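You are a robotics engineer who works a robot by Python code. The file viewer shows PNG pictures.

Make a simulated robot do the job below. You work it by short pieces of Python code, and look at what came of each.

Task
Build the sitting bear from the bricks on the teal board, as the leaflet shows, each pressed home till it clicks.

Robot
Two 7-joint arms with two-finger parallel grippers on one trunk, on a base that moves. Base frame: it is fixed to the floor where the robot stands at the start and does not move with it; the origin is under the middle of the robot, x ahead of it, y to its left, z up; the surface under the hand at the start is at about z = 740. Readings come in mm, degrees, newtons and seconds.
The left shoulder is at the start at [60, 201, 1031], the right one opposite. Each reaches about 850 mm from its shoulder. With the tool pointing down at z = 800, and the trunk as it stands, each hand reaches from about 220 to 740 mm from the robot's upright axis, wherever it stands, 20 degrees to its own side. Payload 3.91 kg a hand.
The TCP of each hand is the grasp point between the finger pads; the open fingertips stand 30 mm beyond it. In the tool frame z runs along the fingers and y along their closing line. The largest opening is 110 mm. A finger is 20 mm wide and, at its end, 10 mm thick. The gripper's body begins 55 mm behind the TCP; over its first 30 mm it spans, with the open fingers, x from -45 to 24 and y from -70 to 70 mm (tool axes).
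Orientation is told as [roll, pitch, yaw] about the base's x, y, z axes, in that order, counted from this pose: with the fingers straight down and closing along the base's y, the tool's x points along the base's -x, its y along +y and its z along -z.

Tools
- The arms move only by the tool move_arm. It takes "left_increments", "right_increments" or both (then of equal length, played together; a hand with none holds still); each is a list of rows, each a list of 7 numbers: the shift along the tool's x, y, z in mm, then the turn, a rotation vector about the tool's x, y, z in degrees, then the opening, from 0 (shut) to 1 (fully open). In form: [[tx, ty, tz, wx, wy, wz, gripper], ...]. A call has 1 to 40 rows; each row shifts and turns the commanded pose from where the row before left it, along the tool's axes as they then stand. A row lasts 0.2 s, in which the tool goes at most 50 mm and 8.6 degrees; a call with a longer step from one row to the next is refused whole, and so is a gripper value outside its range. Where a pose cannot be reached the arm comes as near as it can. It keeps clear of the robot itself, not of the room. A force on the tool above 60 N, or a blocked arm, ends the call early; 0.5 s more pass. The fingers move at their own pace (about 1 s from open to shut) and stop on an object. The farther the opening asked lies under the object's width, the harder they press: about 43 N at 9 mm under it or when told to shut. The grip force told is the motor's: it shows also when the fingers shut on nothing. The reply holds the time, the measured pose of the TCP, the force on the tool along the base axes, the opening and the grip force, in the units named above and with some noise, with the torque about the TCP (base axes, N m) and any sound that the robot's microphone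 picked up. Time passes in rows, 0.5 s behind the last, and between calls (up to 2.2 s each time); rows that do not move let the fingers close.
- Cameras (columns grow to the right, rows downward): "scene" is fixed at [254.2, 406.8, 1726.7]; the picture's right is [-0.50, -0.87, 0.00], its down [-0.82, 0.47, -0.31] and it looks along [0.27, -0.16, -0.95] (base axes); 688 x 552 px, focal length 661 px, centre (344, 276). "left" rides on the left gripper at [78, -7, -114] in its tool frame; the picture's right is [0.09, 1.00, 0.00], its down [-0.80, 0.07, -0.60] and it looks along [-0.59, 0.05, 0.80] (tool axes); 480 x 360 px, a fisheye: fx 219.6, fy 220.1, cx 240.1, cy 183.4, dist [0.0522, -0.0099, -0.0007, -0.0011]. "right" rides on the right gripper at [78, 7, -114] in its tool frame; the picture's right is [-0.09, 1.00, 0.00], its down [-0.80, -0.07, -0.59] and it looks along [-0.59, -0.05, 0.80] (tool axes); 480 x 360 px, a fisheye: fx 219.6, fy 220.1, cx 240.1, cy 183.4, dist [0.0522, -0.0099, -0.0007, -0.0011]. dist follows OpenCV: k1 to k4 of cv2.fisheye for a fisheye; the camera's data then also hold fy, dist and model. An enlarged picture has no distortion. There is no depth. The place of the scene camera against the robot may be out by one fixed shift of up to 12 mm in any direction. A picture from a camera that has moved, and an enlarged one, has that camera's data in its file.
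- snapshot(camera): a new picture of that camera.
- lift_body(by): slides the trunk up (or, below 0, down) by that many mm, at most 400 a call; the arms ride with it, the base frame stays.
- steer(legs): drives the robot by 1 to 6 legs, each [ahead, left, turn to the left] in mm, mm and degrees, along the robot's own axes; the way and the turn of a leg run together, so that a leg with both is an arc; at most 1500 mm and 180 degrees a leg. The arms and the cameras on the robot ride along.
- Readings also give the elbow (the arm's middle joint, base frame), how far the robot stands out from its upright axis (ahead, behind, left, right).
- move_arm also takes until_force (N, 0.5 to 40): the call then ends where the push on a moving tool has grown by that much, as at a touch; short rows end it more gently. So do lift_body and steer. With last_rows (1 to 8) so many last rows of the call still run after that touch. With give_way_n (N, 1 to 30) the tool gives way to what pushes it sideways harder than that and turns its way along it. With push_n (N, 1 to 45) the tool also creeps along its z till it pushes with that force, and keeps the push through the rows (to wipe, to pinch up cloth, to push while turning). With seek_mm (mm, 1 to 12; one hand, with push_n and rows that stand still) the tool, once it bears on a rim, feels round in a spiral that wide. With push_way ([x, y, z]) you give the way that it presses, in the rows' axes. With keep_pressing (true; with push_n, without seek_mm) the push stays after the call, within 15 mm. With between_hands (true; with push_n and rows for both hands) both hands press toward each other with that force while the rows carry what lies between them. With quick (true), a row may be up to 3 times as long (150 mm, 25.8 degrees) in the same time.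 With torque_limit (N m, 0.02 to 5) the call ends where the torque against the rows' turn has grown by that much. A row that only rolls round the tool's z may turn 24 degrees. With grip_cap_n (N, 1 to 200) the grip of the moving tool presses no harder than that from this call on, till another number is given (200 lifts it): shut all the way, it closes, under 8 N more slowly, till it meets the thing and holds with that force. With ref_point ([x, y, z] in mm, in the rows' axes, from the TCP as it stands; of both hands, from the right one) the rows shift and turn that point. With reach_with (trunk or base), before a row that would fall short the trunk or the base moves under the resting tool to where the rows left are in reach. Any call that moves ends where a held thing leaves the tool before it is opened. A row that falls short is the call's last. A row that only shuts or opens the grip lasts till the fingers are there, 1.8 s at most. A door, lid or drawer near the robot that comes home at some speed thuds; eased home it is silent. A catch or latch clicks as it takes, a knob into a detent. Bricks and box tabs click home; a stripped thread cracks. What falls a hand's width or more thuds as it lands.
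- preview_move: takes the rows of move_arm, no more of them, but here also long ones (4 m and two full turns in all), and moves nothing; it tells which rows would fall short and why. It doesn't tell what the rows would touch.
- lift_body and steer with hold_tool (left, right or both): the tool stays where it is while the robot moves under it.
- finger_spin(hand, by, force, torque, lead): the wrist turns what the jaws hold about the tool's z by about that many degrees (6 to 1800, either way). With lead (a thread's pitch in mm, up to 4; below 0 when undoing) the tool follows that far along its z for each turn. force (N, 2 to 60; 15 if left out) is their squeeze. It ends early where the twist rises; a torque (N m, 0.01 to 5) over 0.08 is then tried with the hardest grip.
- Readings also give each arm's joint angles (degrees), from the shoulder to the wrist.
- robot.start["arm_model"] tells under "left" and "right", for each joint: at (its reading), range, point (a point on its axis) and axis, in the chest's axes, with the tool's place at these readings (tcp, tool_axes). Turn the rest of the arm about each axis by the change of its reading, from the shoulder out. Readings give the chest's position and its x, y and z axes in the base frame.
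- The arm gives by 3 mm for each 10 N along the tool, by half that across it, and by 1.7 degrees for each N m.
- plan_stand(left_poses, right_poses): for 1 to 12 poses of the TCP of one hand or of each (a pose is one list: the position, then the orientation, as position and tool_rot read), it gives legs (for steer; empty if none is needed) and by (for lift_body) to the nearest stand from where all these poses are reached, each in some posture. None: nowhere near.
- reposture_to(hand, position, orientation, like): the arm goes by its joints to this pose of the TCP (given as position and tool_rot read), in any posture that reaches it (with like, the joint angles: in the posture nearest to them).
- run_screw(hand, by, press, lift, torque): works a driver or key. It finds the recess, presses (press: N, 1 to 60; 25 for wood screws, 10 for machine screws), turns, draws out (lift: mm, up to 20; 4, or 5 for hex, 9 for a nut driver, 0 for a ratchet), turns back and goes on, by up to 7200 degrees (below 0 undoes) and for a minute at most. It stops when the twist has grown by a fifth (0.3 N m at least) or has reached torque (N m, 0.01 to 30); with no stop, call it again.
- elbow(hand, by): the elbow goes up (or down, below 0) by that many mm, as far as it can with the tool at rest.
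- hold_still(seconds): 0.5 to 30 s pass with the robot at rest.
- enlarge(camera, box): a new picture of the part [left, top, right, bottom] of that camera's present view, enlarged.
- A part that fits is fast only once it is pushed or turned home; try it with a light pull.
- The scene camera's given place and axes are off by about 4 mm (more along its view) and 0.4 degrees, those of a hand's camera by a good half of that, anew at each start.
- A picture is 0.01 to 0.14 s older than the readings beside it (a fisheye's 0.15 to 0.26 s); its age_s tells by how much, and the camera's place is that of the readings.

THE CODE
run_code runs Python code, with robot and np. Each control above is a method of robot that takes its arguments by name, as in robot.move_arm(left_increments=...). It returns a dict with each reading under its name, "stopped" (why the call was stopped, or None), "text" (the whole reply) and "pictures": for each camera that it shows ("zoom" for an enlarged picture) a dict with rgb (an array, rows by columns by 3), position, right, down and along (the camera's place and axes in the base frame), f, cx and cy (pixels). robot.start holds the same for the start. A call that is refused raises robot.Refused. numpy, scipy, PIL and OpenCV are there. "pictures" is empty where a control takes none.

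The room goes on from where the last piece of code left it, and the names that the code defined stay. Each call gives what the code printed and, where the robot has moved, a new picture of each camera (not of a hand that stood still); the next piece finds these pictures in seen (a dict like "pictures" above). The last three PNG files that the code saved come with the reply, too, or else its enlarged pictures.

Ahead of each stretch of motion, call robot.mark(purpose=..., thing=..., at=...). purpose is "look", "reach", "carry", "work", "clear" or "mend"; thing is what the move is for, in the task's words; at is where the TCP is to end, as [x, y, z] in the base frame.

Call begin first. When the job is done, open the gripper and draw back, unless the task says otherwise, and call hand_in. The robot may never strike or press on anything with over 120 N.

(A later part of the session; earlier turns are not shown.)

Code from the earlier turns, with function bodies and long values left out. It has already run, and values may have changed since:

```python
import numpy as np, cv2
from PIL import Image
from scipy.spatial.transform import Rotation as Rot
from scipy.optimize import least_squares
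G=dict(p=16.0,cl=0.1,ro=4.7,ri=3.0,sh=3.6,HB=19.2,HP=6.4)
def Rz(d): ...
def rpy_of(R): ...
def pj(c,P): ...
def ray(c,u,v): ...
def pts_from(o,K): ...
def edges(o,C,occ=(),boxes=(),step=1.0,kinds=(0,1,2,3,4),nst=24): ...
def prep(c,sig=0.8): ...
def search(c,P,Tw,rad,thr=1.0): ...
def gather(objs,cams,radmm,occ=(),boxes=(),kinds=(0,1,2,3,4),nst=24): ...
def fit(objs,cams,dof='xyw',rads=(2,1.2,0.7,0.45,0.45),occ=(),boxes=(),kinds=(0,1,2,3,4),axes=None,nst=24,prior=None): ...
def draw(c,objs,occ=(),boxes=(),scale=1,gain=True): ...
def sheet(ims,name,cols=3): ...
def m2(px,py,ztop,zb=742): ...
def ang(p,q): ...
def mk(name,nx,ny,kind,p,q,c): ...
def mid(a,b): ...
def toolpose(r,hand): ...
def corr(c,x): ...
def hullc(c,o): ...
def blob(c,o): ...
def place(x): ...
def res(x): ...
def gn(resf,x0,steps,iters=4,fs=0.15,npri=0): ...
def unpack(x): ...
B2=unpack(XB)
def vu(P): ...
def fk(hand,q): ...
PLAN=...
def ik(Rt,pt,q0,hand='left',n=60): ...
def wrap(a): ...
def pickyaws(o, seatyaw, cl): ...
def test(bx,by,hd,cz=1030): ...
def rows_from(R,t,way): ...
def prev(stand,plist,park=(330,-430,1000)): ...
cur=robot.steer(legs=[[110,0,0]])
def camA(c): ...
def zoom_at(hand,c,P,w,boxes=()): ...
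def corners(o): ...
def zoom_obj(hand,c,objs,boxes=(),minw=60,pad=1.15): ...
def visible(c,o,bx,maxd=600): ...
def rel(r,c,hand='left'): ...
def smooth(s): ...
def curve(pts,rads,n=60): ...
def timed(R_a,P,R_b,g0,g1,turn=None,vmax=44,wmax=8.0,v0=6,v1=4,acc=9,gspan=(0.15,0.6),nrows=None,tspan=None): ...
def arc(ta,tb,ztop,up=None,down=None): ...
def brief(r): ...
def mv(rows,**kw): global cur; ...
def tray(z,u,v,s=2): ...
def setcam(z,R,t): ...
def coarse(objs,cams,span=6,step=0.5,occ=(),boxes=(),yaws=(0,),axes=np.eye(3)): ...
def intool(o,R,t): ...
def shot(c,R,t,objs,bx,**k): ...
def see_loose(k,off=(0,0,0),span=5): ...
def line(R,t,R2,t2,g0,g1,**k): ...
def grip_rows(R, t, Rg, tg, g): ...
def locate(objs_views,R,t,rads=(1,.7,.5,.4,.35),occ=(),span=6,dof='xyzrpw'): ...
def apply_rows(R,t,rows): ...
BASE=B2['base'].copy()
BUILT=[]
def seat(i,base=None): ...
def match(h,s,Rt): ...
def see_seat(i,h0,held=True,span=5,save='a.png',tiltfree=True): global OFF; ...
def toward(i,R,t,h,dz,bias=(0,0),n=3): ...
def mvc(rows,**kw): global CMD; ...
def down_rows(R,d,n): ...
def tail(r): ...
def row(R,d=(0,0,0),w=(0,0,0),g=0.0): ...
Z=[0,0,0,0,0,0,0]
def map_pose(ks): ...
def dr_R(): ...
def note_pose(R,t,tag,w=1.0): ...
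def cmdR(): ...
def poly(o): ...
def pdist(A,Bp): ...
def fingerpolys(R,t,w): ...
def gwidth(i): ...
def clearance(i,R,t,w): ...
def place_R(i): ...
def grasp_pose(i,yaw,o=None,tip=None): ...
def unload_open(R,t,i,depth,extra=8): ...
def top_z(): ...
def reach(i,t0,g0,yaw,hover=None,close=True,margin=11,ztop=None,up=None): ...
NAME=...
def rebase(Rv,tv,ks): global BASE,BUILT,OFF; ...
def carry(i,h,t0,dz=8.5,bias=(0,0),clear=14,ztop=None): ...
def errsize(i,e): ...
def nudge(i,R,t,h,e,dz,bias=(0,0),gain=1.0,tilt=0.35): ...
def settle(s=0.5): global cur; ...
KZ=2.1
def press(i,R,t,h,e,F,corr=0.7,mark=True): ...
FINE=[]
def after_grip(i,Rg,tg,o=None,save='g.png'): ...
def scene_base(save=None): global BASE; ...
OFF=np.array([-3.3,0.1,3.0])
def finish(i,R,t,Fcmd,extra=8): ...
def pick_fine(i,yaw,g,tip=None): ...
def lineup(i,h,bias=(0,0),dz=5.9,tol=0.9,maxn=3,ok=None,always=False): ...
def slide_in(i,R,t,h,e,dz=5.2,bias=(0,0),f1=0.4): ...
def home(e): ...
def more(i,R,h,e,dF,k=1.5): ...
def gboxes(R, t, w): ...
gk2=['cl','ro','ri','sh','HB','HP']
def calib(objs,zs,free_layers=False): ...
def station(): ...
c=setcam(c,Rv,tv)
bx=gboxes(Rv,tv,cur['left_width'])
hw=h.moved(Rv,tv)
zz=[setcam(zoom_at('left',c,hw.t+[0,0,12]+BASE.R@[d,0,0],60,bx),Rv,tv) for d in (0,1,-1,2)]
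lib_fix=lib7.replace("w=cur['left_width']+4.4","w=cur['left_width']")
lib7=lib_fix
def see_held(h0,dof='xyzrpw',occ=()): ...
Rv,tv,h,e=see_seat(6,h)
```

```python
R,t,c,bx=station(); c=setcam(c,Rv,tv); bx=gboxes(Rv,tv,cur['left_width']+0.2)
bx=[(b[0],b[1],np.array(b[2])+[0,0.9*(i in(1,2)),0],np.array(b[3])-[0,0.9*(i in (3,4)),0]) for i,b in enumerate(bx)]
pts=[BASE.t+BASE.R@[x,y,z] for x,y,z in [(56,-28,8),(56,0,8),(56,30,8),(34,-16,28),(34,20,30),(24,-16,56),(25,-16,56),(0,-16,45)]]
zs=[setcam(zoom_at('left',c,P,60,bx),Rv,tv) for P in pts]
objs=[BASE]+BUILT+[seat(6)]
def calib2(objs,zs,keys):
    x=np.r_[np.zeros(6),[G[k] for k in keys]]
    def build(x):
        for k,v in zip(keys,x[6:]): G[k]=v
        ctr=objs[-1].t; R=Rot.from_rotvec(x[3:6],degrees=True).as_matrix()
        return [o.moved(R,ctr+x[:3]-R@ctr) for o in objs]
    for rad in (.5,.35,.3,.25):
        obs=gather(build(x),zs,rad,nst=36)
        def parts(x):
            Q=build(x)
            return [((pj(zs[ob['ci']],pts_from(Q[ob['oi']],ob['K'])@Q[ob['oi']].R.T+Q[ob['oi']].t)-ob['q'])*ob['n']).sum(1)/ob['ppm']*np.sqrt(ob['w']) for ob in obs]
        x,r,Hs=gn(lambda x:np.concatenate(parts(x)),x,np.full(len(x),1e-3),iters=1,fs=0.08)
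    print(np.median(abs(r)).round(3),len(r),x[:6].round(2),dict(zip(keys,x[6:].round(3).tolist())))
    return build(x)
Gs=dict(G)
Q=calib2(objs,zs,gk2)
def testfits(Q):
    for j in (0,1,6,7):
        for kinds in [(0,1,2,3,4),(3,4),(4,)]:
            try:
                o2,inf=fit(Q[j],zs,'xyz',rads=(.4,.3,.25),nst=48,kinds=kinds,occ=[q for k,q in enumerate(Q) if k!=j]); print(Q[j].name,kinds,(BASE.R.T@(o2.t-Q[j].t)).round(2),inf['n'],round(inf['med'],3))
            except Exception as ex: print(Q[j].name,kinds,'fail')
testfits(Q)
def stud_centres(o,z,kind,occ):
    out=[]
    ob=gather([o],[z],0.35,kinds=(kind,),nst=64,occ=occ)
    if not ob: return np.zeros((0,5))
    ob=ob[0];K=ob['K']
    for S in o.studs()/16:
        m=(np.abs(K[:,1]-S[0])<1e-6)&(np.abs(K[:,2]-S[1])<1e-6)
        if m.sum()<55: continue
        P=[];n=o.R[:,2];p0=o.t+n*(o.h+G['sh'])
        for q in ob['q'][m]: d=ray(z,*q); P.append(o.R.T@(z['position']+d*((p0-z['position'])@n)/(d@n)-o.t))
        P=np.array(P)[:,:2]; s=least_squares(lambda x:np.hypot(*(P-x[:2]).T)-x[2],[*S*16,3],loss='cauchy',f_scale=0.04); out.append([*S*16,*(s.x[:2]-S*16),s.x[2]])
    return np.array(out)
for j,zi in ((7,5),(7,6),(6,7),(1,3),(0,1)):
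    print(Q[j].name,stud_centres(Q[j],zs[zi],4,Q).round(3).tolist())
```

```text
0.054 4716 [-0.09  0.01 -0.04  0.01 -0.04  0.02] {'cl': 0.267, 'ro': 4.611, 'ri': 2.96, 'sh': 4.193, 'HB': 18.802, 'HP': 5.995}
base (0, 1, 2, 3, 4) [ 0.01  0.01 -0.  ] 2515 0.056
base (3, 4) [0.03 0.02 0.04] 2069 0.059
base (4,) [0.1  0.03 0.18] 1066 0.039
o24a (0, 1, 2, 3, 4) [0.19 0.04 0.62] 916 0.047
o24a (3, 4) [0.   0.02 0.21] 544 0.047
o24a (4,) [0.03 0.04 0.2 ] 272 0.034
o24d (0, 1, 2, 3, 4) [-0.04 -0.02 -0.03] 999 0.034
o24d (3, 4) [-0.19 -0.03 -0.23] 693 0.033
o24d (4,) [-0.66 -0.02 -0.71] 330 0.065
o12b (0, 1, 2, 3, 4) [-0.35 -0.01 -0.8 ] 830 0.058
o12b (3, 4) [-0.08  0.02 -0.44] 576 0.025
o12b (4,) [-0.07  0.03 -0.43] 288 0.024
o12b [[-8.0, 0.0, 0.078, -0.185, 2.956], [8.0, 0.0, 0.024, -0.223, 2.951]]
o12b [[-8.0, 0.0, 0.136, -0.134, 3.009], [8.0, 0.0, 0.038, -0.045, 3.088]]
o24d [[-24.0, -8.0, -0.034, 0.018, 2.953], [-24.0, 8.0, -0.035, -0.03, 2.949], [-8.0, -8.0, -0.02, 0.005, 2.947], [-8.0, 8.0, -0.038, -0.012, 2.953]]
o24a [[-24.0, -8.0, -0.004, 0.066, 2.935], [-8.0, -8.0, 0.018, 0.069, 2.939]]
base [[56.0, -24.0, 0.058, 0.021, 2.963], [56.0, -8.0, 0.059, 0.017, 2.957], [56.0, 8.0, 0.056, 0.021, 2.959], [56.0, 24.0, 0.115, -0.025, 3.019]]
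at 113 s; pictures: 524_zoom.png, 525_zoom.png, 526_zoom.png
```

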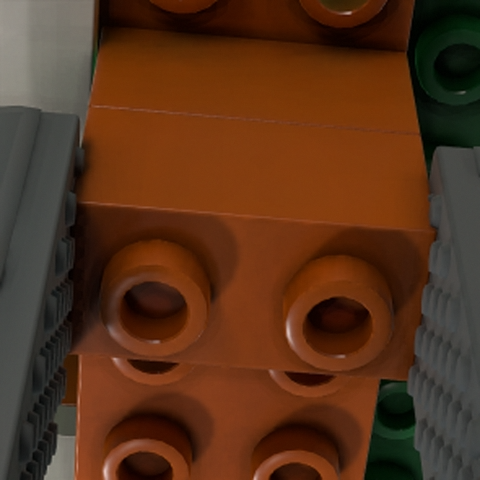

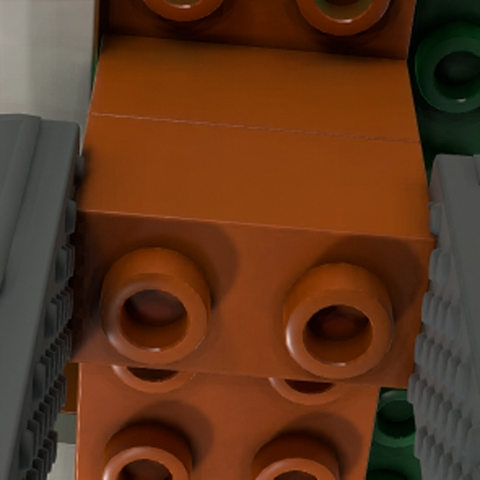

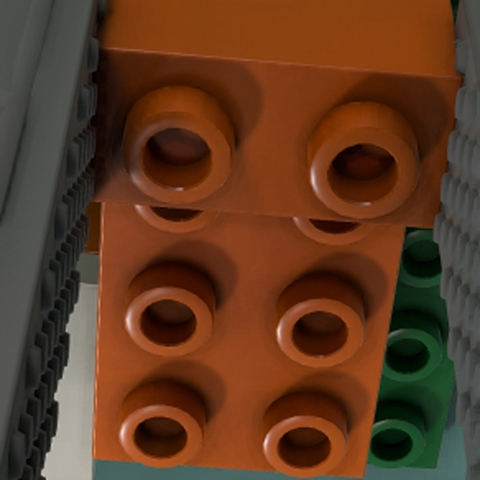

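```python
G.update(cl=0.26,ro=4.61,ri=2.955,sh=4.2,HB=18.8,HP=5.95)
libA=r'''
def see_held(h0,dof=None,occ=()):
    R,t,c,bx=station(); o=h0.moved(R,t)
    bx=gboxes(R,t,cur['left_width']-(0.6 if o.kind=='t' else 1.2))
    if dof is None: dof='xyzrpw' if (o.nx*o.ny>=4) else 'xyzw'
    zs=[shot(c,R,t,[o],bx,pad=1.1),shot(c,R,t,[o],bx,pad=1.0)]; o=coarse([o],zs[:1],2,axes=R)[0]
    o,inf=fit(o,zs,'xyzw',rads=(1,0.7,0.5),axes=R,nst=48)
    o,inf=fit(o,zs,dof,rads=(0.4,0.3,0.3),axes=R,nst=48)
    return intool(o,R,t),inf,zs[0],o
def touch(i,R,t,h,e,bias=(0,0),gain=1.0,zc_=3.3,zmid=5.8):
    """last correction sideways, then down onto the studs with a light touch"""
    s,Rs,ts=match(h,seat(i),R); w=Rot.from_matrix(Rs@R.T).as_rotvec(degrees=True)
    if np.hypot(*w[:2])<0.45: w[:2]=0
    if abs(w[2])<0.2: w[2]=0
    R2=Rot.from_rotvec(w,degrees=True).as_matrix()@R
    d=s.t+BASE.R@[bias[0],bias[1],0]-(R2@h.t+t); d[:2]*=gain
    F=max((cur.get('left_mean force') or [0,0,0])[2],0); znow=-d[2]-(F/KZ if F>0.8 else 0)
    if e[2]<4.8: zmid=5.2
    n=2 if np.hypot(*d[:2])>2.5 else 1
    rows=[row(R,np.r_[d[:2],zmid-znow]/n,w/n)]*n+[row(R,(0,0,(zc_-zmid)/2))]*2+[Z,Z]
    mv(rows); FINE.append(dict(i=i,e=e,d=BASE.R.T@d,w=BASE.R.T@w))
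    out=see_seat(i,h); FINE[-1]['e2']=out[3]; return out
def caught(e): return (e[2]<3.65 and np.hypot(e[0],e[1])<0.5) or np.hypot(e[0],e[1])<0.3
def lineup(i,h,bias=(0,0),maxn=3,first=None):
    R,t,h,e=first or see_seat(i,h)
    for k in range(maxn):
        if k and caught(e): break
        assert np.hypot(e[0],e[1])<8 and 2<e[2]<14
        m=np.hypot(e[0],e[1]); gain=1.0 if m>3 else max(0.75,1-0.3/m)
        R,t,h,e=touch(i,R,t,h,e,bias=bias if m>2.5 else (0,0),gain=gain)
    print(' caught' if caught(e) else ' NOT caught',cur.get('left_mean force'))
    return R,t,h,e
def press(i,R,t,h,e,F):
    s,Rs,ts=match(h,seat(i),R)
    robot.mark(purpose='work',thing='press home '+NAME[i],at=list(map(float,ts)))
    F0=max((cur.get('left_mean force') or [0,0,0])[2],0)
    D=e[2]+(F-F0)/KZ; n=int(np.ceil((D-2)/4.0))
    r=mv([row(R,(0,0,-2.0))]+[row(R,(0,0,-(D-2)/n))]*n+[Z,Z]); tail(r)
    return see_seat(i,h)
def home(e): return cur.get('heard')=='click' and abs(e[2])<1.0 and np.hypot(e[0],e[1])<0.6
def after_grip(i,Rg,tg,o=None,save='g.png'):
    o=o or B2[PLAN[i][0]]
    R,t,c,bx=station(); ow=intool(o,Rg,tg).moved(R,t); ow.R=Rz(ow.yaw)
    bx=gboxes(R,t,cur['left_width']+2)
    z=shot(c,R,t,[ow],bx,pad=1.4); ow=coarse([ow],[z],4.5,axes=R)[0]
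    ow,_=fit(ow,[z],'xyzw',rads=(1.5,1,.7,.5),axes=R)
    h,inf,z,ow=see_held(intool(ow,R,t)); print(' held',h,inf)
    sheet([draw(z,[ow],scale=1)],save)
    Rc=cmdR(); tv=o.t-Rc@h.t; y=Rc[:,1]
    rd=np.array(cur['left_position'])+OFF; tv=tv+y*np.clip((0.5*(rd+tg)-tv)@y,-3,3)
    print(' tool',tv.round(2),'aim',tg.round(2),'reading+off',rd.round(1),'rot',rpy_of(Rc).round(2))
    assert inf['inl']>0.7 and abs(h.t[1])<1 and cur['left_gripper_force']>30 and abs(cur['left_width']-gwidth(i)+1)<2
    return h,tv
def brief(r):
    print(r['time_s'],'pos',r['left_position'],'rot',r['left_tool_rot'],'F',r.get('left_mean force',r['left_wrist_force']),'w',r['left_width'],'q',[round(q) for q in r['left_joint angles']],r['stopped'] or '')
def tail(r):
    s='; '.join(l for l in r['text'].split('\n') if not any(l.startswith(p) for p in ('left_','right_','trunk','robot x','stands','chest','time_s','left joints','right joints')))
    if s: print('  >>',s)
'''
open('libA.py','w').write(libA); exec(libA)
np.set_printoptions(suppress=True)
h0=h.copy(); h0.R=intool(seat(6),Rv,tv).R if False else h.R
_=see_seat(6,h0)
t0,g=finish(6,Rv,tv,14)
Rg,tg,g=reach(7,t0,g,-26)
scene_base('s.png')
h,tv=after_grip(7,Rg,tg)
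```

```text
held o12b 2x1b t=[-1.08  0.04 38.67] rpy=[179.9   -0.27 -89.84] {'n': 548, 'med': 0.040953875073374564, 'inl': 0.9416058394160584}
 tool [553.68 565.98 835.02] [  0.14  -0.72 -78.08] {'n': 2097, 'med': 0.0697954263509833, 'inl': 0.843109203624225} off [-3.12  0.58  3.02]
 error to seat (plate axes) xyz [-0.3  -0.09 -0.54] turn [-0.41  0.62  0.17]
114.2 pos [556.3, 564.4, 830.2] rot [-0.1, -0.8, -78.1] F [0.0, -0.6, -0.2] w 39.3 q [48, 43, 12, 70, -27, 58, -106] 
 clearance (72.1, 'blue') yaw -25.9
119.8 pos [563.1, -110.1, 788.5] rot [-0.1, 0.3, -25.8] F [0.11, 0.01, 0.06] w 29.9 q [-35, 69, 1, 78, -24, 47, 28] 
 scene: plate base 8x6p t=[543.37 536.78 752.1 ] rpy=[  0.     0.   101.62] {'n': 2774, 'med': 0.10807114688698267, 'inl': 0.772170151405912} shift [ 0.24 -1.24  0.  ]
 held w22 2x2b t=[-1.96 -0.07 38.34] rpy=[-179.96   -0.    -89.97] {'n': 998, 'med': 0.03962980582307518, 'inl': 0.8687374749498998}
 tool [ 558.76 -109.31  790.46] aim [ 560.36 -110.46  789.62] reading+off [ 560.  -109.5  791.5] rot [ -0.     0.02 -25.88]
at 120 s; pictures: scene, left, a.png, s.png, g.png
```

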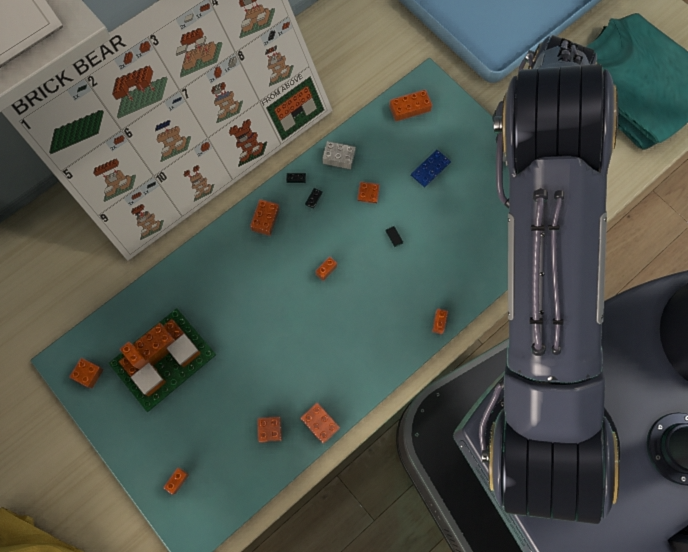

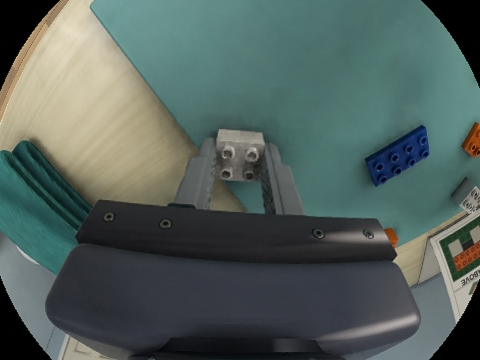

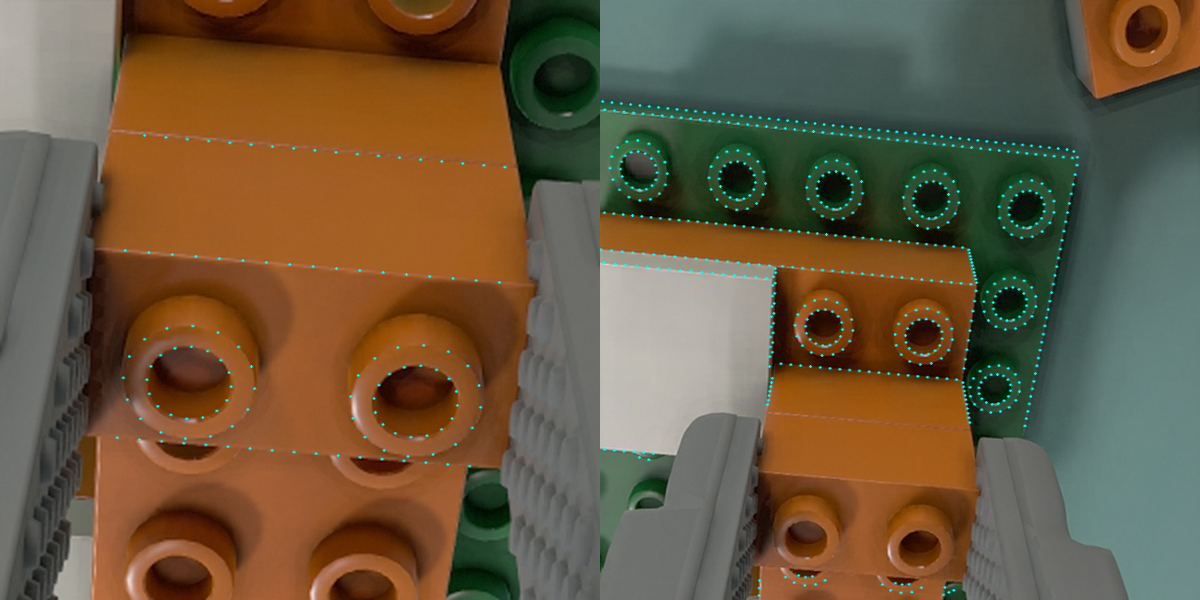

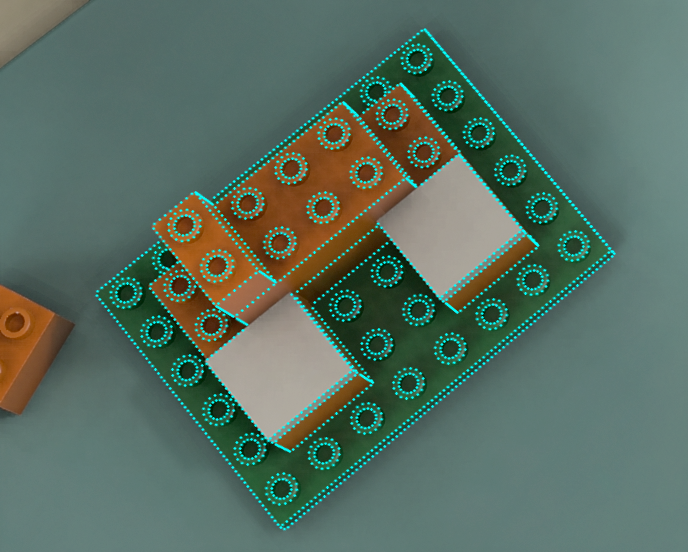

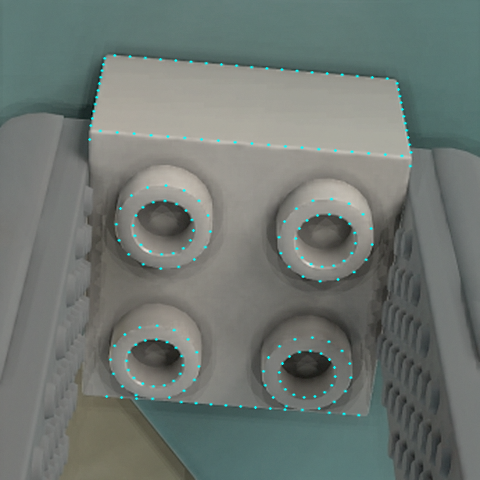

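```python
carry(7,h,tv,dz=9.5,bias=(-4.5,0))
Rv,tv,h,e=lineup(7,h,bias=(0.1,0))
```

```text
124.5 pos [565.2, 537.5, 842.7] rot [0.0, 0.1, -78.3] F [0.5, 0.17, -0.4] w 29.9 q [44, 40, 10, 74, -27, 56, -102] 
 aim [559.63 537.5  844.74] [ -0.     0.04 -78.35]
 held w22 2x2b t=[-1.89 -0.1  38.14] rpy=[-179.97    0.02  -89.95] {'n': 1000, 'med': 0.04430182024237701, 'inl': 0.919}
 tool [560.99 536.3  844.29] [  0.02   0.06 -78.2 ] {'n': 2574, 'med': 0.07865107929999013, 'inl': 0.8383838383838383} off [-4.21 -1.2   1.59]
 error to seat (plate axes) xyz [-5.87 -1.08  9.25] turn [ 0.01 -0.04  0.14]
125.8 pos [562.3, 542.1, 836.2] rot [0.0, 0.1, -78.3] F [-0.27, 0.1, 1.07] w 29.9 q [44, 41, 9, 74, -27, 56, -103] 
 held w22 2x2b t=[-1.97 -0.13 38.17] rpy=[-179.79    0.09  -89.91] {'n': 981, 'med': 0.05054625411280004, 'inl': 0.9276248725790011}
 tool [558.69 541.84 838.35] [ -0.01   0.04 -78.3 ] {'n': 2401, 'med': 0.07358175775697183, 'inl': 0.8167430237401083} off [-3.61 -0.26  2.15]
 error to seat (plate axes) xyz [-0.08  0.11  3.28] turn [ 0.11  0.17 -0.01]
 caught [-0.27, 0.1, 1.07]
at 126 s; pictures: scene, left, a.png
```

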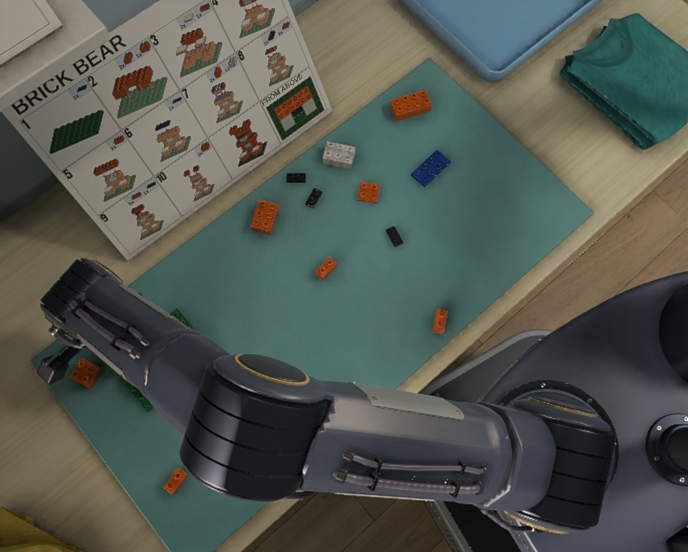

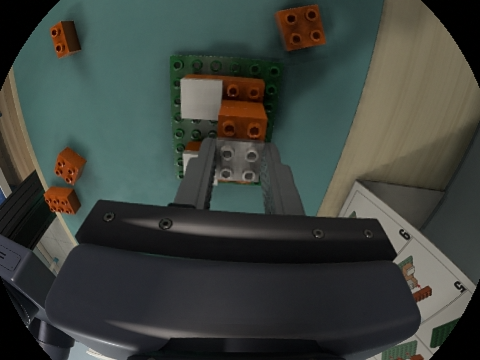

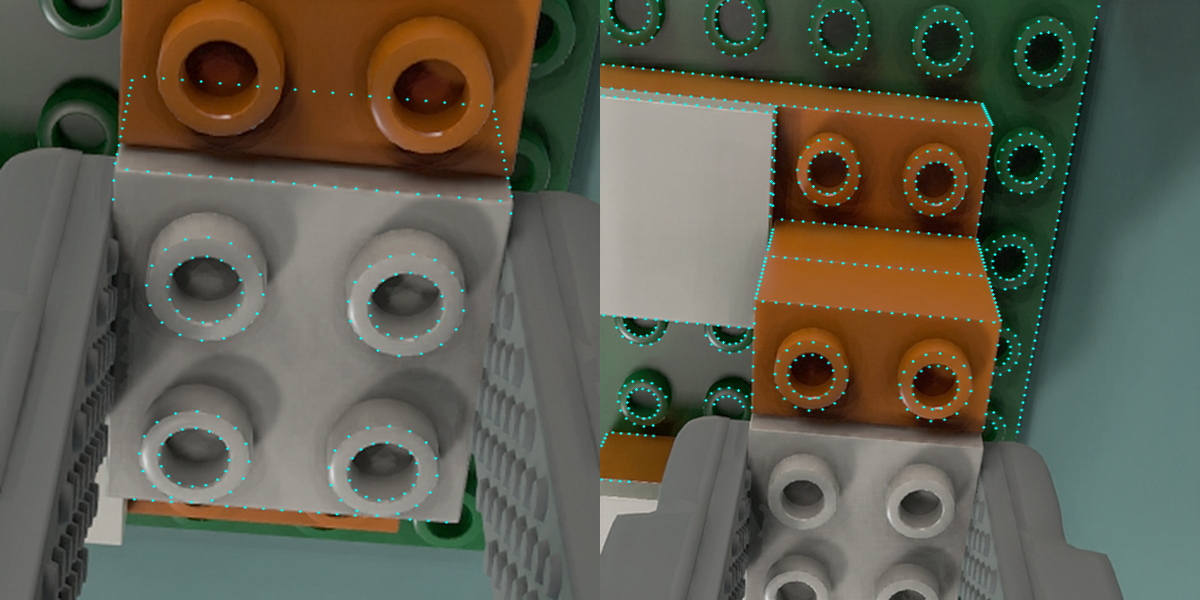

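```python
libA=libA.replace("o=coarse([o],zs[:1],2,axes=R)[0]","occ=[q.moved(np.eye(3),-OFF) for q in BUILT]; o=coarse([o],zs[:1],2,axes=R,occ=occ)[0]").replace("rads=(1,0.7,0.5),axes=R,nst=48","rads=(1,0.7,0.5),axes=R,nst=48,occ=occ").replace("rads=(0.4,0.3,0.3),axes=R,nst=48","rads=(0.4,0.3,0.3),axes=R,nst=48,occ=occ"); exec(libA)
Rv,tv,h,e=press(7,Rv,tv,h,e,20)
assert home(e)
t0,g=finish(7,Rv,tv,20)
PLAN[8]=PLAN[8][:6]+((-3.6,0),)
Rg,te,g=reach(8,t0,g,26,hover=28)
h,tv=pick_fine(8,26,g)
```

```text
127.1 pos [563.0, 542.5, 832.1] rot [0.1, 0.1, -78.3] F [-2.02, -2.25, 20.54] w 29.9 q [45, 42, 9, 74, -27, 55, -103] 
  >> heard: click
 held w22 2x2b t=[-2.23 -0.1  38.57] rpy=[-179.67    0.03  -89.91] {'n': 820, 'med': 0.030033678232446046, 'inl': 0.9121951219512195}
 tool [558.65 541.81 834.89] [  0.06   0.05 -78.3 ] {'n': 2455, 'med': 0.07517388619706793, 'inl': 0.8309572301425662} off [-4.35 -0.69  2.79]
 error to seat (plate axes) xyz [-0.35  0.08 -0.58] turn [-0.04  0.27 -0.01]
128.4 pos [560.6, 542.4, 830.3] rot [0.0, 0.1, -78.3] F [-0.4, -0.4, 0.2] w 39.2 q [44, 41, 9, 74, -27, 55, -103] 
 clearance (89.4, 'o22b') yaw 26.1
132.3 pos [373.5, 589.8, 816.8] rot [0.1, 0.4, 26.1] F [0.43, -0.1, -0.69] w 43.3 q [53, 29, -11, 95, -7, 40, -31] 
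 seen o12a 2x1b t=[-3.35  0.1  66.63] rpy=[-179.6     0.1   -89.88] {'n': 241, 'med': 0.026729375660886453, 'inl': 0.975103734439834} map-reading [-0.7  1.8  2. ]
134.5 pos [375.1, 590.8, 788.4] rot [0.2, 0.3, 26.0] F [-0.02, 0.0, 0.02] w 30.4 q [54, 33, -11, 94, -6, 36, -31] 
 held o12a 2x1b t=[-3.84 -0.17 38.32] rpy=[-179.7     0.2   -89.68] {'n': 544, 'med': 0.05329878798112668, 'inl': 0.9411764705882353}
 tool [372.02 591.11 790.44] aim [372.08 591.51 789.62] reading+off [370.7 590.1 791.2] rot [ 0.01  0.01 25.97]
at 135 s; pictures: scene, left, a.png, g.png
```

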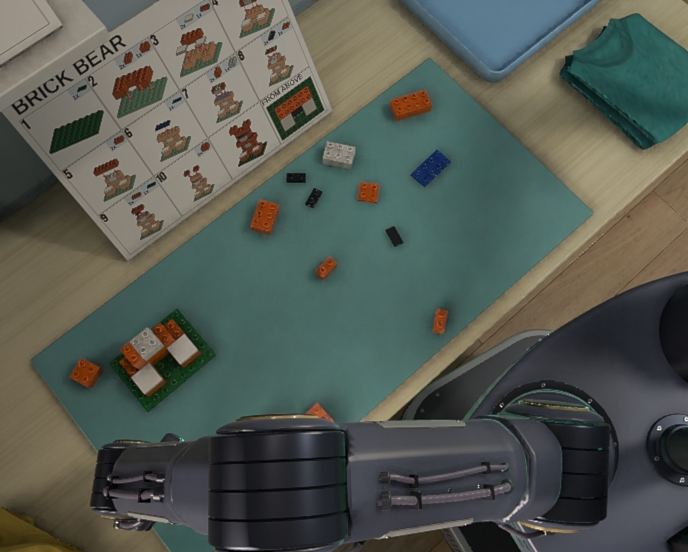

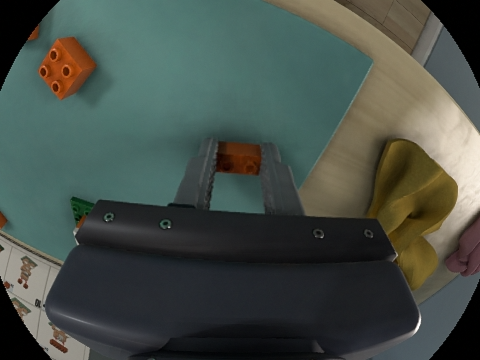

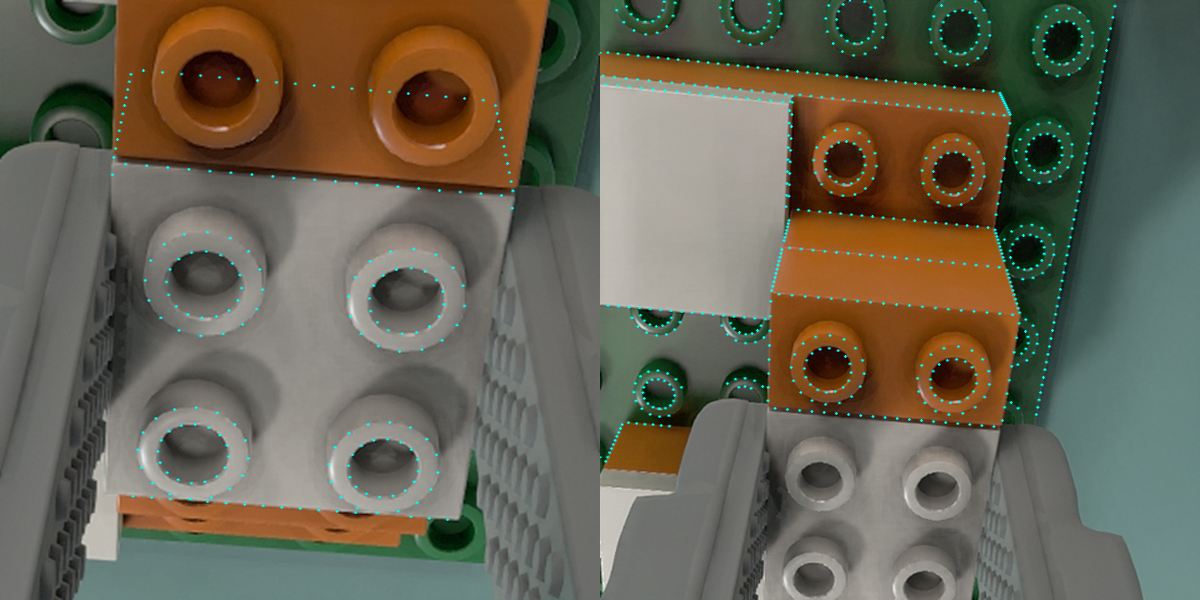

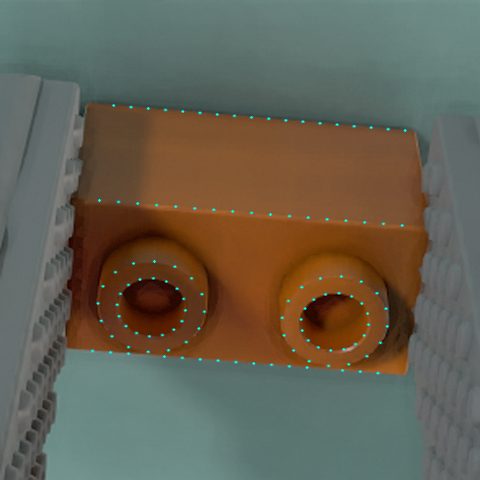

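```python
libA=libA.replace("    return intool(o,R,t),inf,zs[0],o","    h=intool(o,R,t); v=HE_t-h.t; h.t=h.t+v/np.linalg.norm(v)*(0 if o.kind=='t' else 0.45 if o.nx*o.ny==2 else 0.2)\n    return h,inf,zs[0],o"); exec(libA)
carry(8,h,tv,dz=9.5,bias=(-4.5,0))
Rv,tv,h,e=lineup(8,h,bias=(0.1,0))
```

```text
138.4 pos [567.4, 509.3, 841.3] rot [0.2, 0.7, 102.2] F [0.16, 0.02, 0.31] w 30.4 q [19, 41, -27, 78, 3, 51, 62] 
 aim [565.5  508.52 844.74] [  0.2    0.3  101.94]
 held o12a 2x1b t=[-4.03 -0.11 38.48] rpy=[-179.7     0.2   -89.67] {'n': 544, 'med': 0.04474243845527952, 'inl': 0.8823529411764706}
 tool [564.97 509.54 843.64] [  0.11   0.66 101.66] {'n': 1998, 'med': 0.06201498287348427, 'inl': 0.9154154154154154} off [-2.43  0.24  2.34]
 error to seat (plate axes) xyz [-3.45  0.3   8.21] turn [-0.09  0.36 -0.29]
139.6 pos [566.7, 513.6, 837.1] rot [0.1, 0.7, 102.2] F [-0.17, -0.04, 2.41] w 30.4 q [20, 42, -27, 78, 4, 51, 62] 
 held o12a 2x1b t=[-3.94 -0.11 38.35] rpy=[-179.7     0.2   -89.65] {'n': 543, 'med': 0.0454310284911261, 'inl': 0.9337016574585635}
 tool [563.86 512.93 839.69] [  0.07   0.53 102.06] {'n': 2140, 'med': 0.06782499474433347, 'inl': 0.8794392523364486} off [-2.84 -0.67  2.59]
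 error to seat (plate axes) xyz [0.09 0.7  4.41] turn [-0.13  0.23  0.09]
140.7 pos [567.2, 512.1, 836.0] rot [0.2, 0.7, 102.2] F [-0.09, 0.65, 0.37] w 30.4 q [20, 42, -27, 78, 3, 51, 62] 
 held o12a 2x1b t=[-3.98 -0.11 38.41] rpy=[-179.7     0.2   -89.67] {'n': 542, 'med': 0.045161516093244286, 'inl': 0.9298892988929889}
 tool [564.73 513.11 838.95] [  0.17   0.56 102.11] {'n': 2126, 'med': 0.06665412312287936, 'inl': 0.8889934148635936} off [-2.47  1.01  2.95]
 error to seat (plate axes) xyz [ 0.12 -0.12  3.6 ] turn [-0.03  0.26  0.15]
 caught [-0.09, 0.65, 0.37]
at 141 s; pictures: scene, left, a.png
```

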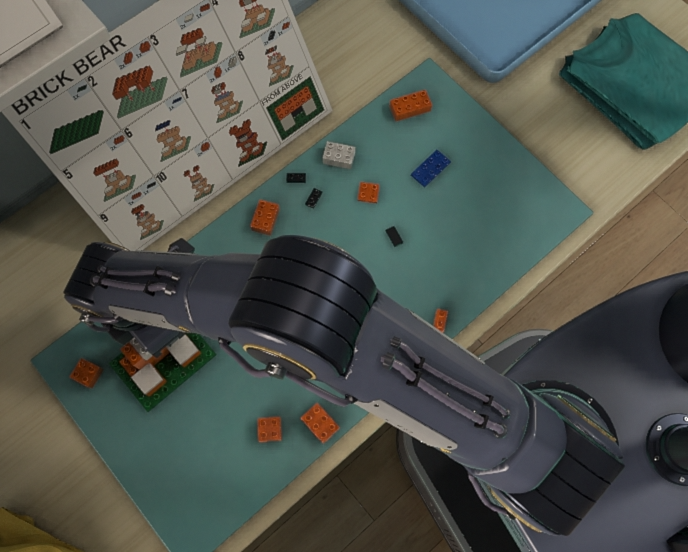

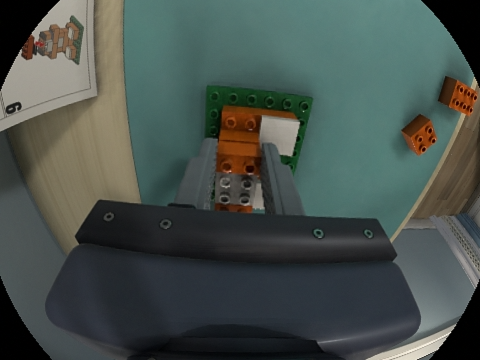

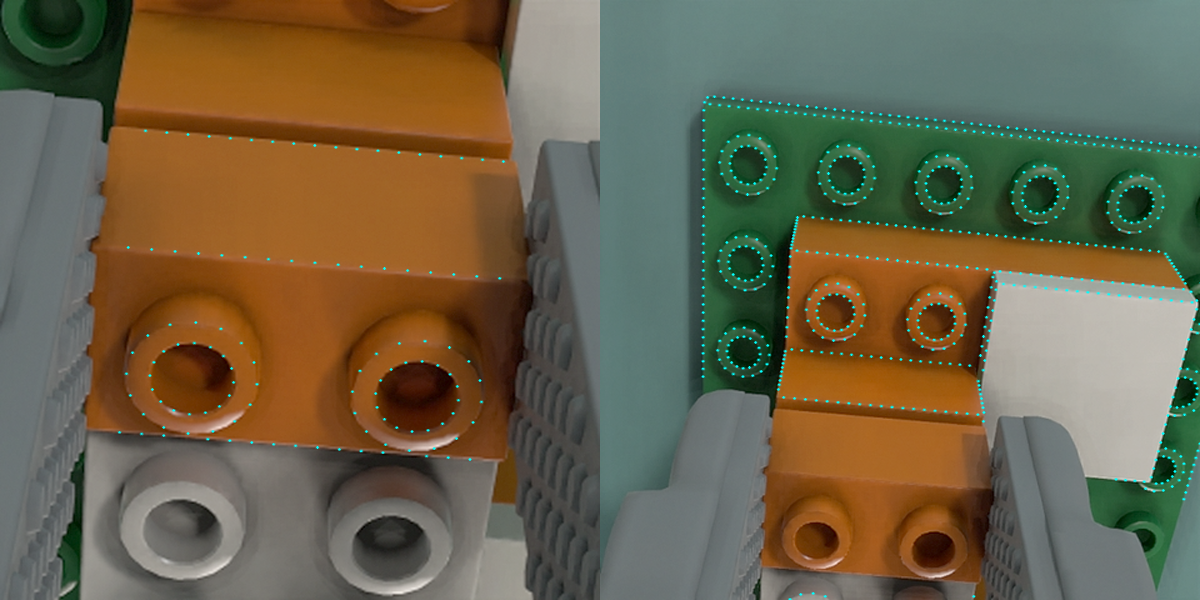

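```python
PLAN[9]=PLAN[9][:6]+((-6,0),); PLAN[10]=PLAN[10][:6]+((6,0),)
Rv,tv,h,e=press(8,Rv,tv,h,e,15)
assert home(e)
t0,g=finish(8,Rv,tv,15)
Rg,tg,g=reach(9,t0,g,13)
scene_base('s.png')
h,tv=after_grip(9,Rg,tg)
carry(9,h,tv,dz=9)
Rv,tv,h,e=lineup(9,h)
```

```text
142.0 pos [568.3, 513.1, 831.0] rot [0.1, 0.4, 102.2] F [-2.37, -2.5, 17.77] w 30.4 q [20, 43, -27, 77, 4, 51, 62] 
  >> heard: click
 held o12a 2x1b t=[-4.35 -0.09 38.93] rpy=[-179.7     0.2   -89.65] {'n': 438, 'med': 0.04122626484112107, 'inl': 0.8310502283105022}
 tool [564.81 512.99 835.51] [  0.21   0.38 102.12] {'n': 2119, 'med': 0.06499370701082315, 'inl': 0.9207173194903256} off [-3.49 -0.11  4.51]
 error to seat (plate axes) xyz [ 0.46 -0.11 -0.35] turn [0.01 0.08 0.16]
143.1 pos [569.0, 512.9, 832.3] rot [0.2, 0.5, 102.2] F [0.2, -0.6, 0.0] w 39.4 q [20, 43, -27, 77, 4, 51, 62] 
 clearance (27.5, 'o22b') yaw 12.8
147.8 pos [340.7, 377.0, 784.7] rot [0.0, 0.1, 13.2] F [0.24, 0.36, 0.48] w 30.5 q [26, 24, -23, 135, -31, 9, -2] 
 scene: plate base 8x6p t=[543.92 536.53 752.1 ] rpy=[  0.     0.   101.83] {'n': 2815, 'med': 0.10101334764053273, 'inl': 0.7847246891651865} shift [ 0.55 -0.25  0.  ]
 held o23b 3x2b t=[-5.69 -0.08 35.12] rpy=[ 179.94   -0.   -179.72] {'n': 1418, 'med': 0.03750532835152321, 'inl': 0.964033850493653}
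 tool [338.29 378.07 787.24] aim [337.77 378.89 789.62] reading+off [337.2 376.9 789.2] rot [-0.01  0.01 12.83]
151.7 pos [558.6, 558.9, 858.3] rot [0.0, -0.3, 102.3] F [0.73, 0.31, -0.21] w 30.5 q [26, 41, -25, 71, 2, 56, 59] 
 aim [555.81 557.74 860.22] [  0.06  -0.   102.11]
 held o23b 3x2b t=[-5.81 -0.13 35.28] rpy=[ 179.79    0.01 -179.7 ] {'n': 1420, 'med': 0.039532784635306184, 'inl': 0.9570422535211267}
 tool [554.25 560.12 861.05] [ -0.14  -0.38 102.4 ] {'n': 2726, 'med': 0.0852765246204377, 'inl': 0.851063829787234} off [-4.35  1.22  2.75]
 error to seat (plate axes) xyz [3.01 0.9  9.7 ] turn [-0.35 -0.39  0.26]
153.3 pos [560.2, 555.4, 852.9] rot [0.3, 0.2, 102.0] F [0.82, -0.14, 2.56] w 30.5 q [26, 42, -25, 71, 2, 56, 58] 
 held o23b 3x2b t=[-5.8  -0.12 35.27] rpy=[ 179.8     0.01 -179.71] {'n': 1414, 'med': 0.03994236155326224, 'inl': 0.9561527581329562}
 tool [556.49 556.02 855.83] [  0.43   0.29 101.87] {'n': 2612, 'med': 0.08475144244508823, 'inl': 0.8437978560490046} off [-3.71  0.62  2.93]
 error to seat (plate axes) xyz [-1.88 -0.16  4.43] turn [ 0.24  0.28 -0.26]
154.3 pos [559.2, 557.0, 852.5] rot [0.6, 0.2, 102.0] F [-0.44, 0.1, 1.2] w 30.5 q [26, 42, -25, 71, 2, 56, 58] 
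 held o23b 3x2b t=[-5.81 -0.12 35.28] rpy=[ 179.8     0.01 -179.71] {'n': 1416, 'med': 0.03959380336132516, 'inl': 0.9540960451977402}
 tool [556.05 557.53 855.17] [  0.41   0.15 102.16] {'n': 2632, 'med': 0.08643019676985418, 'inl': 0.8419452887537994} off [-3.15  0.53  2.67]
 error to seat (plate axes) xyz [-0.22 -0.02  3.77] turn [0.21 0.14 0.03]
 caught [-0.44, 0.1, 1.2]
at 154 s; pictures: scene, left, s.png, g.png, a.png
```

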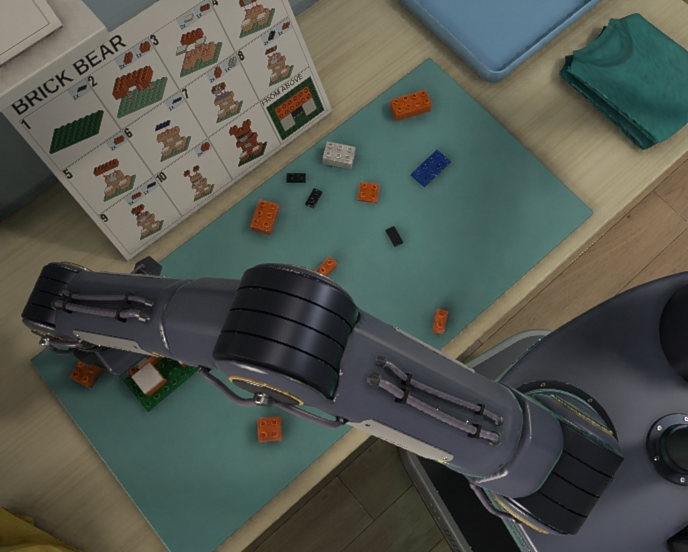

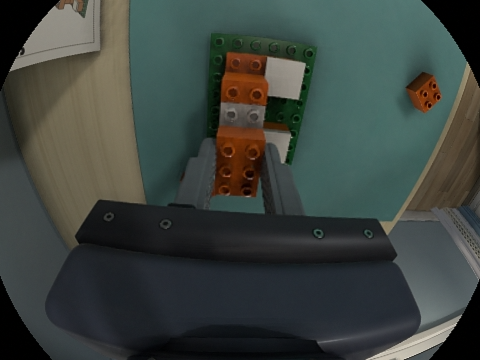

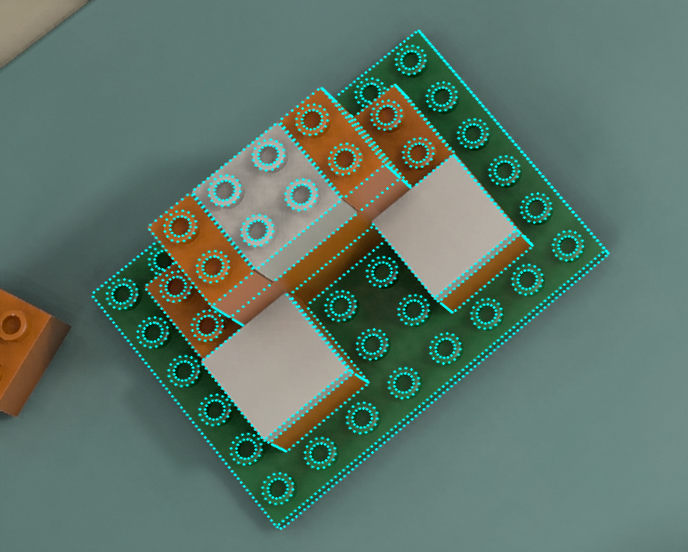

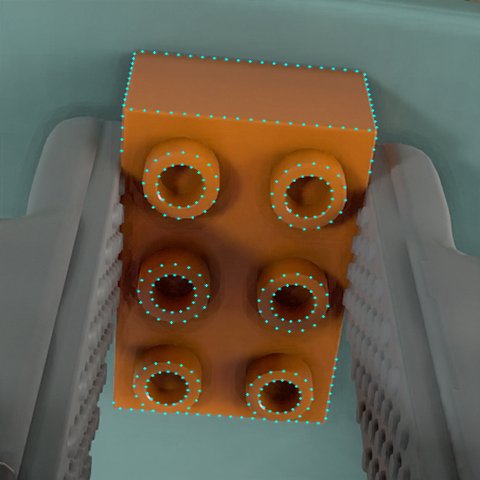

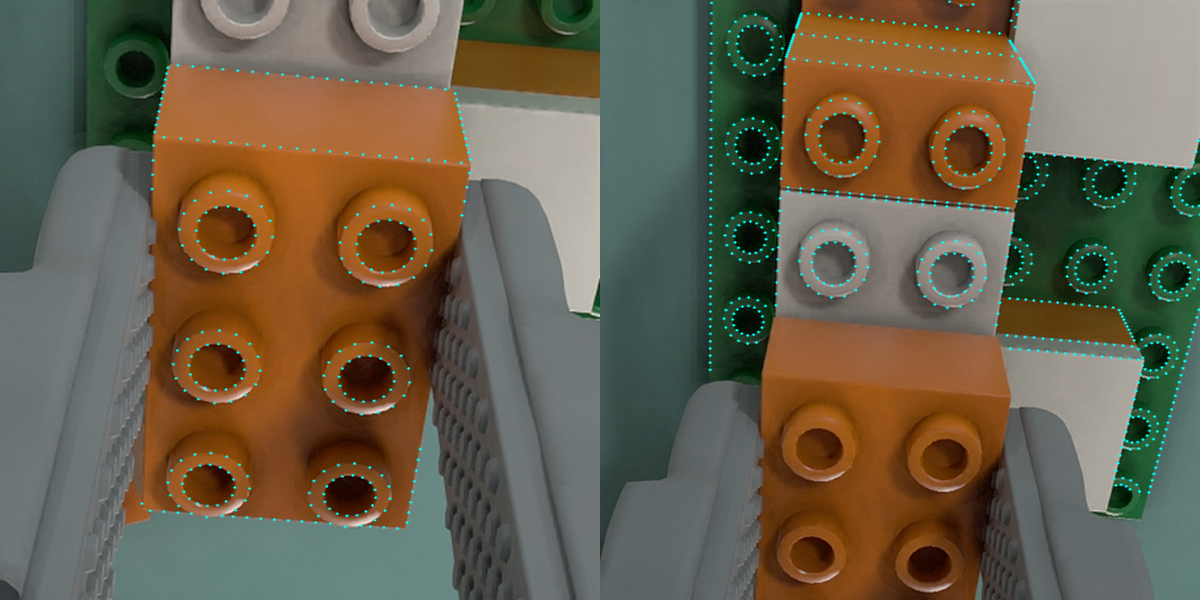

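```python
libA=libA.replace("if np.hypot(*w[:2])<0.45: w[:2]=0","w[:2]*=0 if np.hypot(*w[:2])<0.8 else 0.6").replace("if abs(w[2])<0.2: w[2]=0","if abs(w[2])<0.35: w[2]=0"); exec(libA)
Rv,tv,h,e=press(9,Rv,tv,h,e,21)
assert home(e)
t0,g=finish(9,Rv,tv,21)
Rg,tg,g=reach(10,t0,g,134)
scene_base('s.png')
h,tv=after_grip(10,Rg,tg)
carry(10,h,tv,dz=9.5,bias=(-5,0))
Rv,tv,h,e=lineup(10,h,bias=(0.1,0))
```

```text
155.6 pos [559.8, 556.4, 847.8] rot [0.1, 0.1, 102.0] F [-4.15, -0.57, 20.05] w 30.5 q [26, 43, -24, 71, 2, 56, 58] 
  >> heard: click
 held o23b 3x2b t=[-5.91 -0.09 35.36] rpy=[ 179.82    0.11 -179.72] {'n': 1356, 'med': 0.040943827104044705, 'inl': 0.9535398230088495}
 tool [555.92 557.37 851.65] [  0.07  -0.05 102.19] {'n': 2600, 'med': 0.08664554497720997, 'inl': 0.8346153846153846} off [-3.88  0.97  3.85]
 error to seat (plate axes) xyz [-0.12 -0.03  0.19] turn [-0.11 -0.16  0.08]
156.7 pos [557.6, 558.1, 845.5] rot [0.5, 0.3, 102.2] F [-0.2, 0.6, 0.2] w 39.2 q [26, 42, -25, 71, 2, 56, 58] 
 clearance (42.5, 'k12b') yaw 134.2
160.4 pos [664.8, 301.3, 786.2] rot [0.0, -0.2, 134.2] F [-0.21, -0.14, 0.83] w 30.2 q [-6, 58, -32, 78, 10, 45, 116] 
 scene: plate base 8x6p t=[544.88 536.37 752.1 ] rpy=[  0.   0. 102.] {'n': 2875, 'med': 0.09615163638604139, 'inl': 0.784695652173913} shift [ 0.97 -0.16  0.  ]
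 held o23a 3x2b t=[ 5.92 -0.13 36.7 ] rpy=[-179.77    0.2     0.16] {'n': 1441, 'med': 0.0374471758474009, 'inl': 0.9687716863289383}
 tool [660.92 302.64 788.83] aim [661.04 302.88 789.62] reading+off [660.9 302.3 790.1] rot [ -0.    -0.01 134.2 ]
163.3 pos [569.3, 517.1, 859.6] rot [0.2, -0.4, 102.4] F [0.06, 0.18, -0.26] w 30.2 q [19, 40, -27, 76, 1, 54, 64] 
 aim [565.36 517.   862.32] [  0.23  -0.2  102.16]
 held o23a 3x2b t=[ 5.88 -0.11 36.71] rpy=[-179.77    0.09    0.08] {'n': 1441, 'med': 0.041521650701069585, 'inl': 0.9791811242192922}
 tool [566.24 517.71 862.28] [  0.26  -0.41 102.48] {'n': 2082, 'med': 0.06435844191741073, 'inl': 0.8967339097022095} off [-3.06  0.61  2.68]
 error to seat (plate axes) xyz [-4.32 -1.    9.43] turn [ 0.03 -0.31  0.4 ]
164.8 pos [567.7, 520.4, 854.7] rot [0.3, -0.4, 101.9] F [0.17, 0.21, -0.17] w 30.2 q [20, 40, -26, 77, 1, 53, 63] 
 held o23a 3x2b t=[ 5.88 -0.12 36.72] rpy=[-179.75    0.1     0.09] {'n': 1441, 'med': 0.039800599809662635, 'inl': 0.981263011797363}
 tool [563.69 519.43 857.43] [  0.33  -0.44 101.99] {'n': 2116, 'med': 0.06252275986528052, 'inl': 0.889413988657845} off [-4.01 -0.97  2.73]
 error to seat (plate axes) xyz [-2.08  1.22  4.57] turn [ 0.07 -0.33 -0.1 ]
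165.9 pos [566.7, 521.8, 853.3] rot [0.2, -0.4, 102.0] F [0.27, -0.69, 1.77] w 30.2 q [20, 41, -26, 76, 1, 53, 62] 
 held o23a 3x2b t=[ 5.87 -0.11 36.72] rpy=[-179.77    0.1     0.1 ] {'n': 1440, 'med': 0.04079744131352046, 'inl': 0.9777777777777777}
 tool [564.59 521.89 856.35] [  0.28  -0.42 102.19] {'n': 2129, 'med': 0.06915220212391018, 'inl': 0.8952559887271019} off [-2.11  0.09  3.05]
 error to seat (plate axes) xyz [ 0.13 -0.21  3.49] turn [ 0.05 -0.32  0.09]
 caught [0.27, -0.69, 1.77]
at 166 s; pictures: scene, left, s.png, g.png, a.png
```

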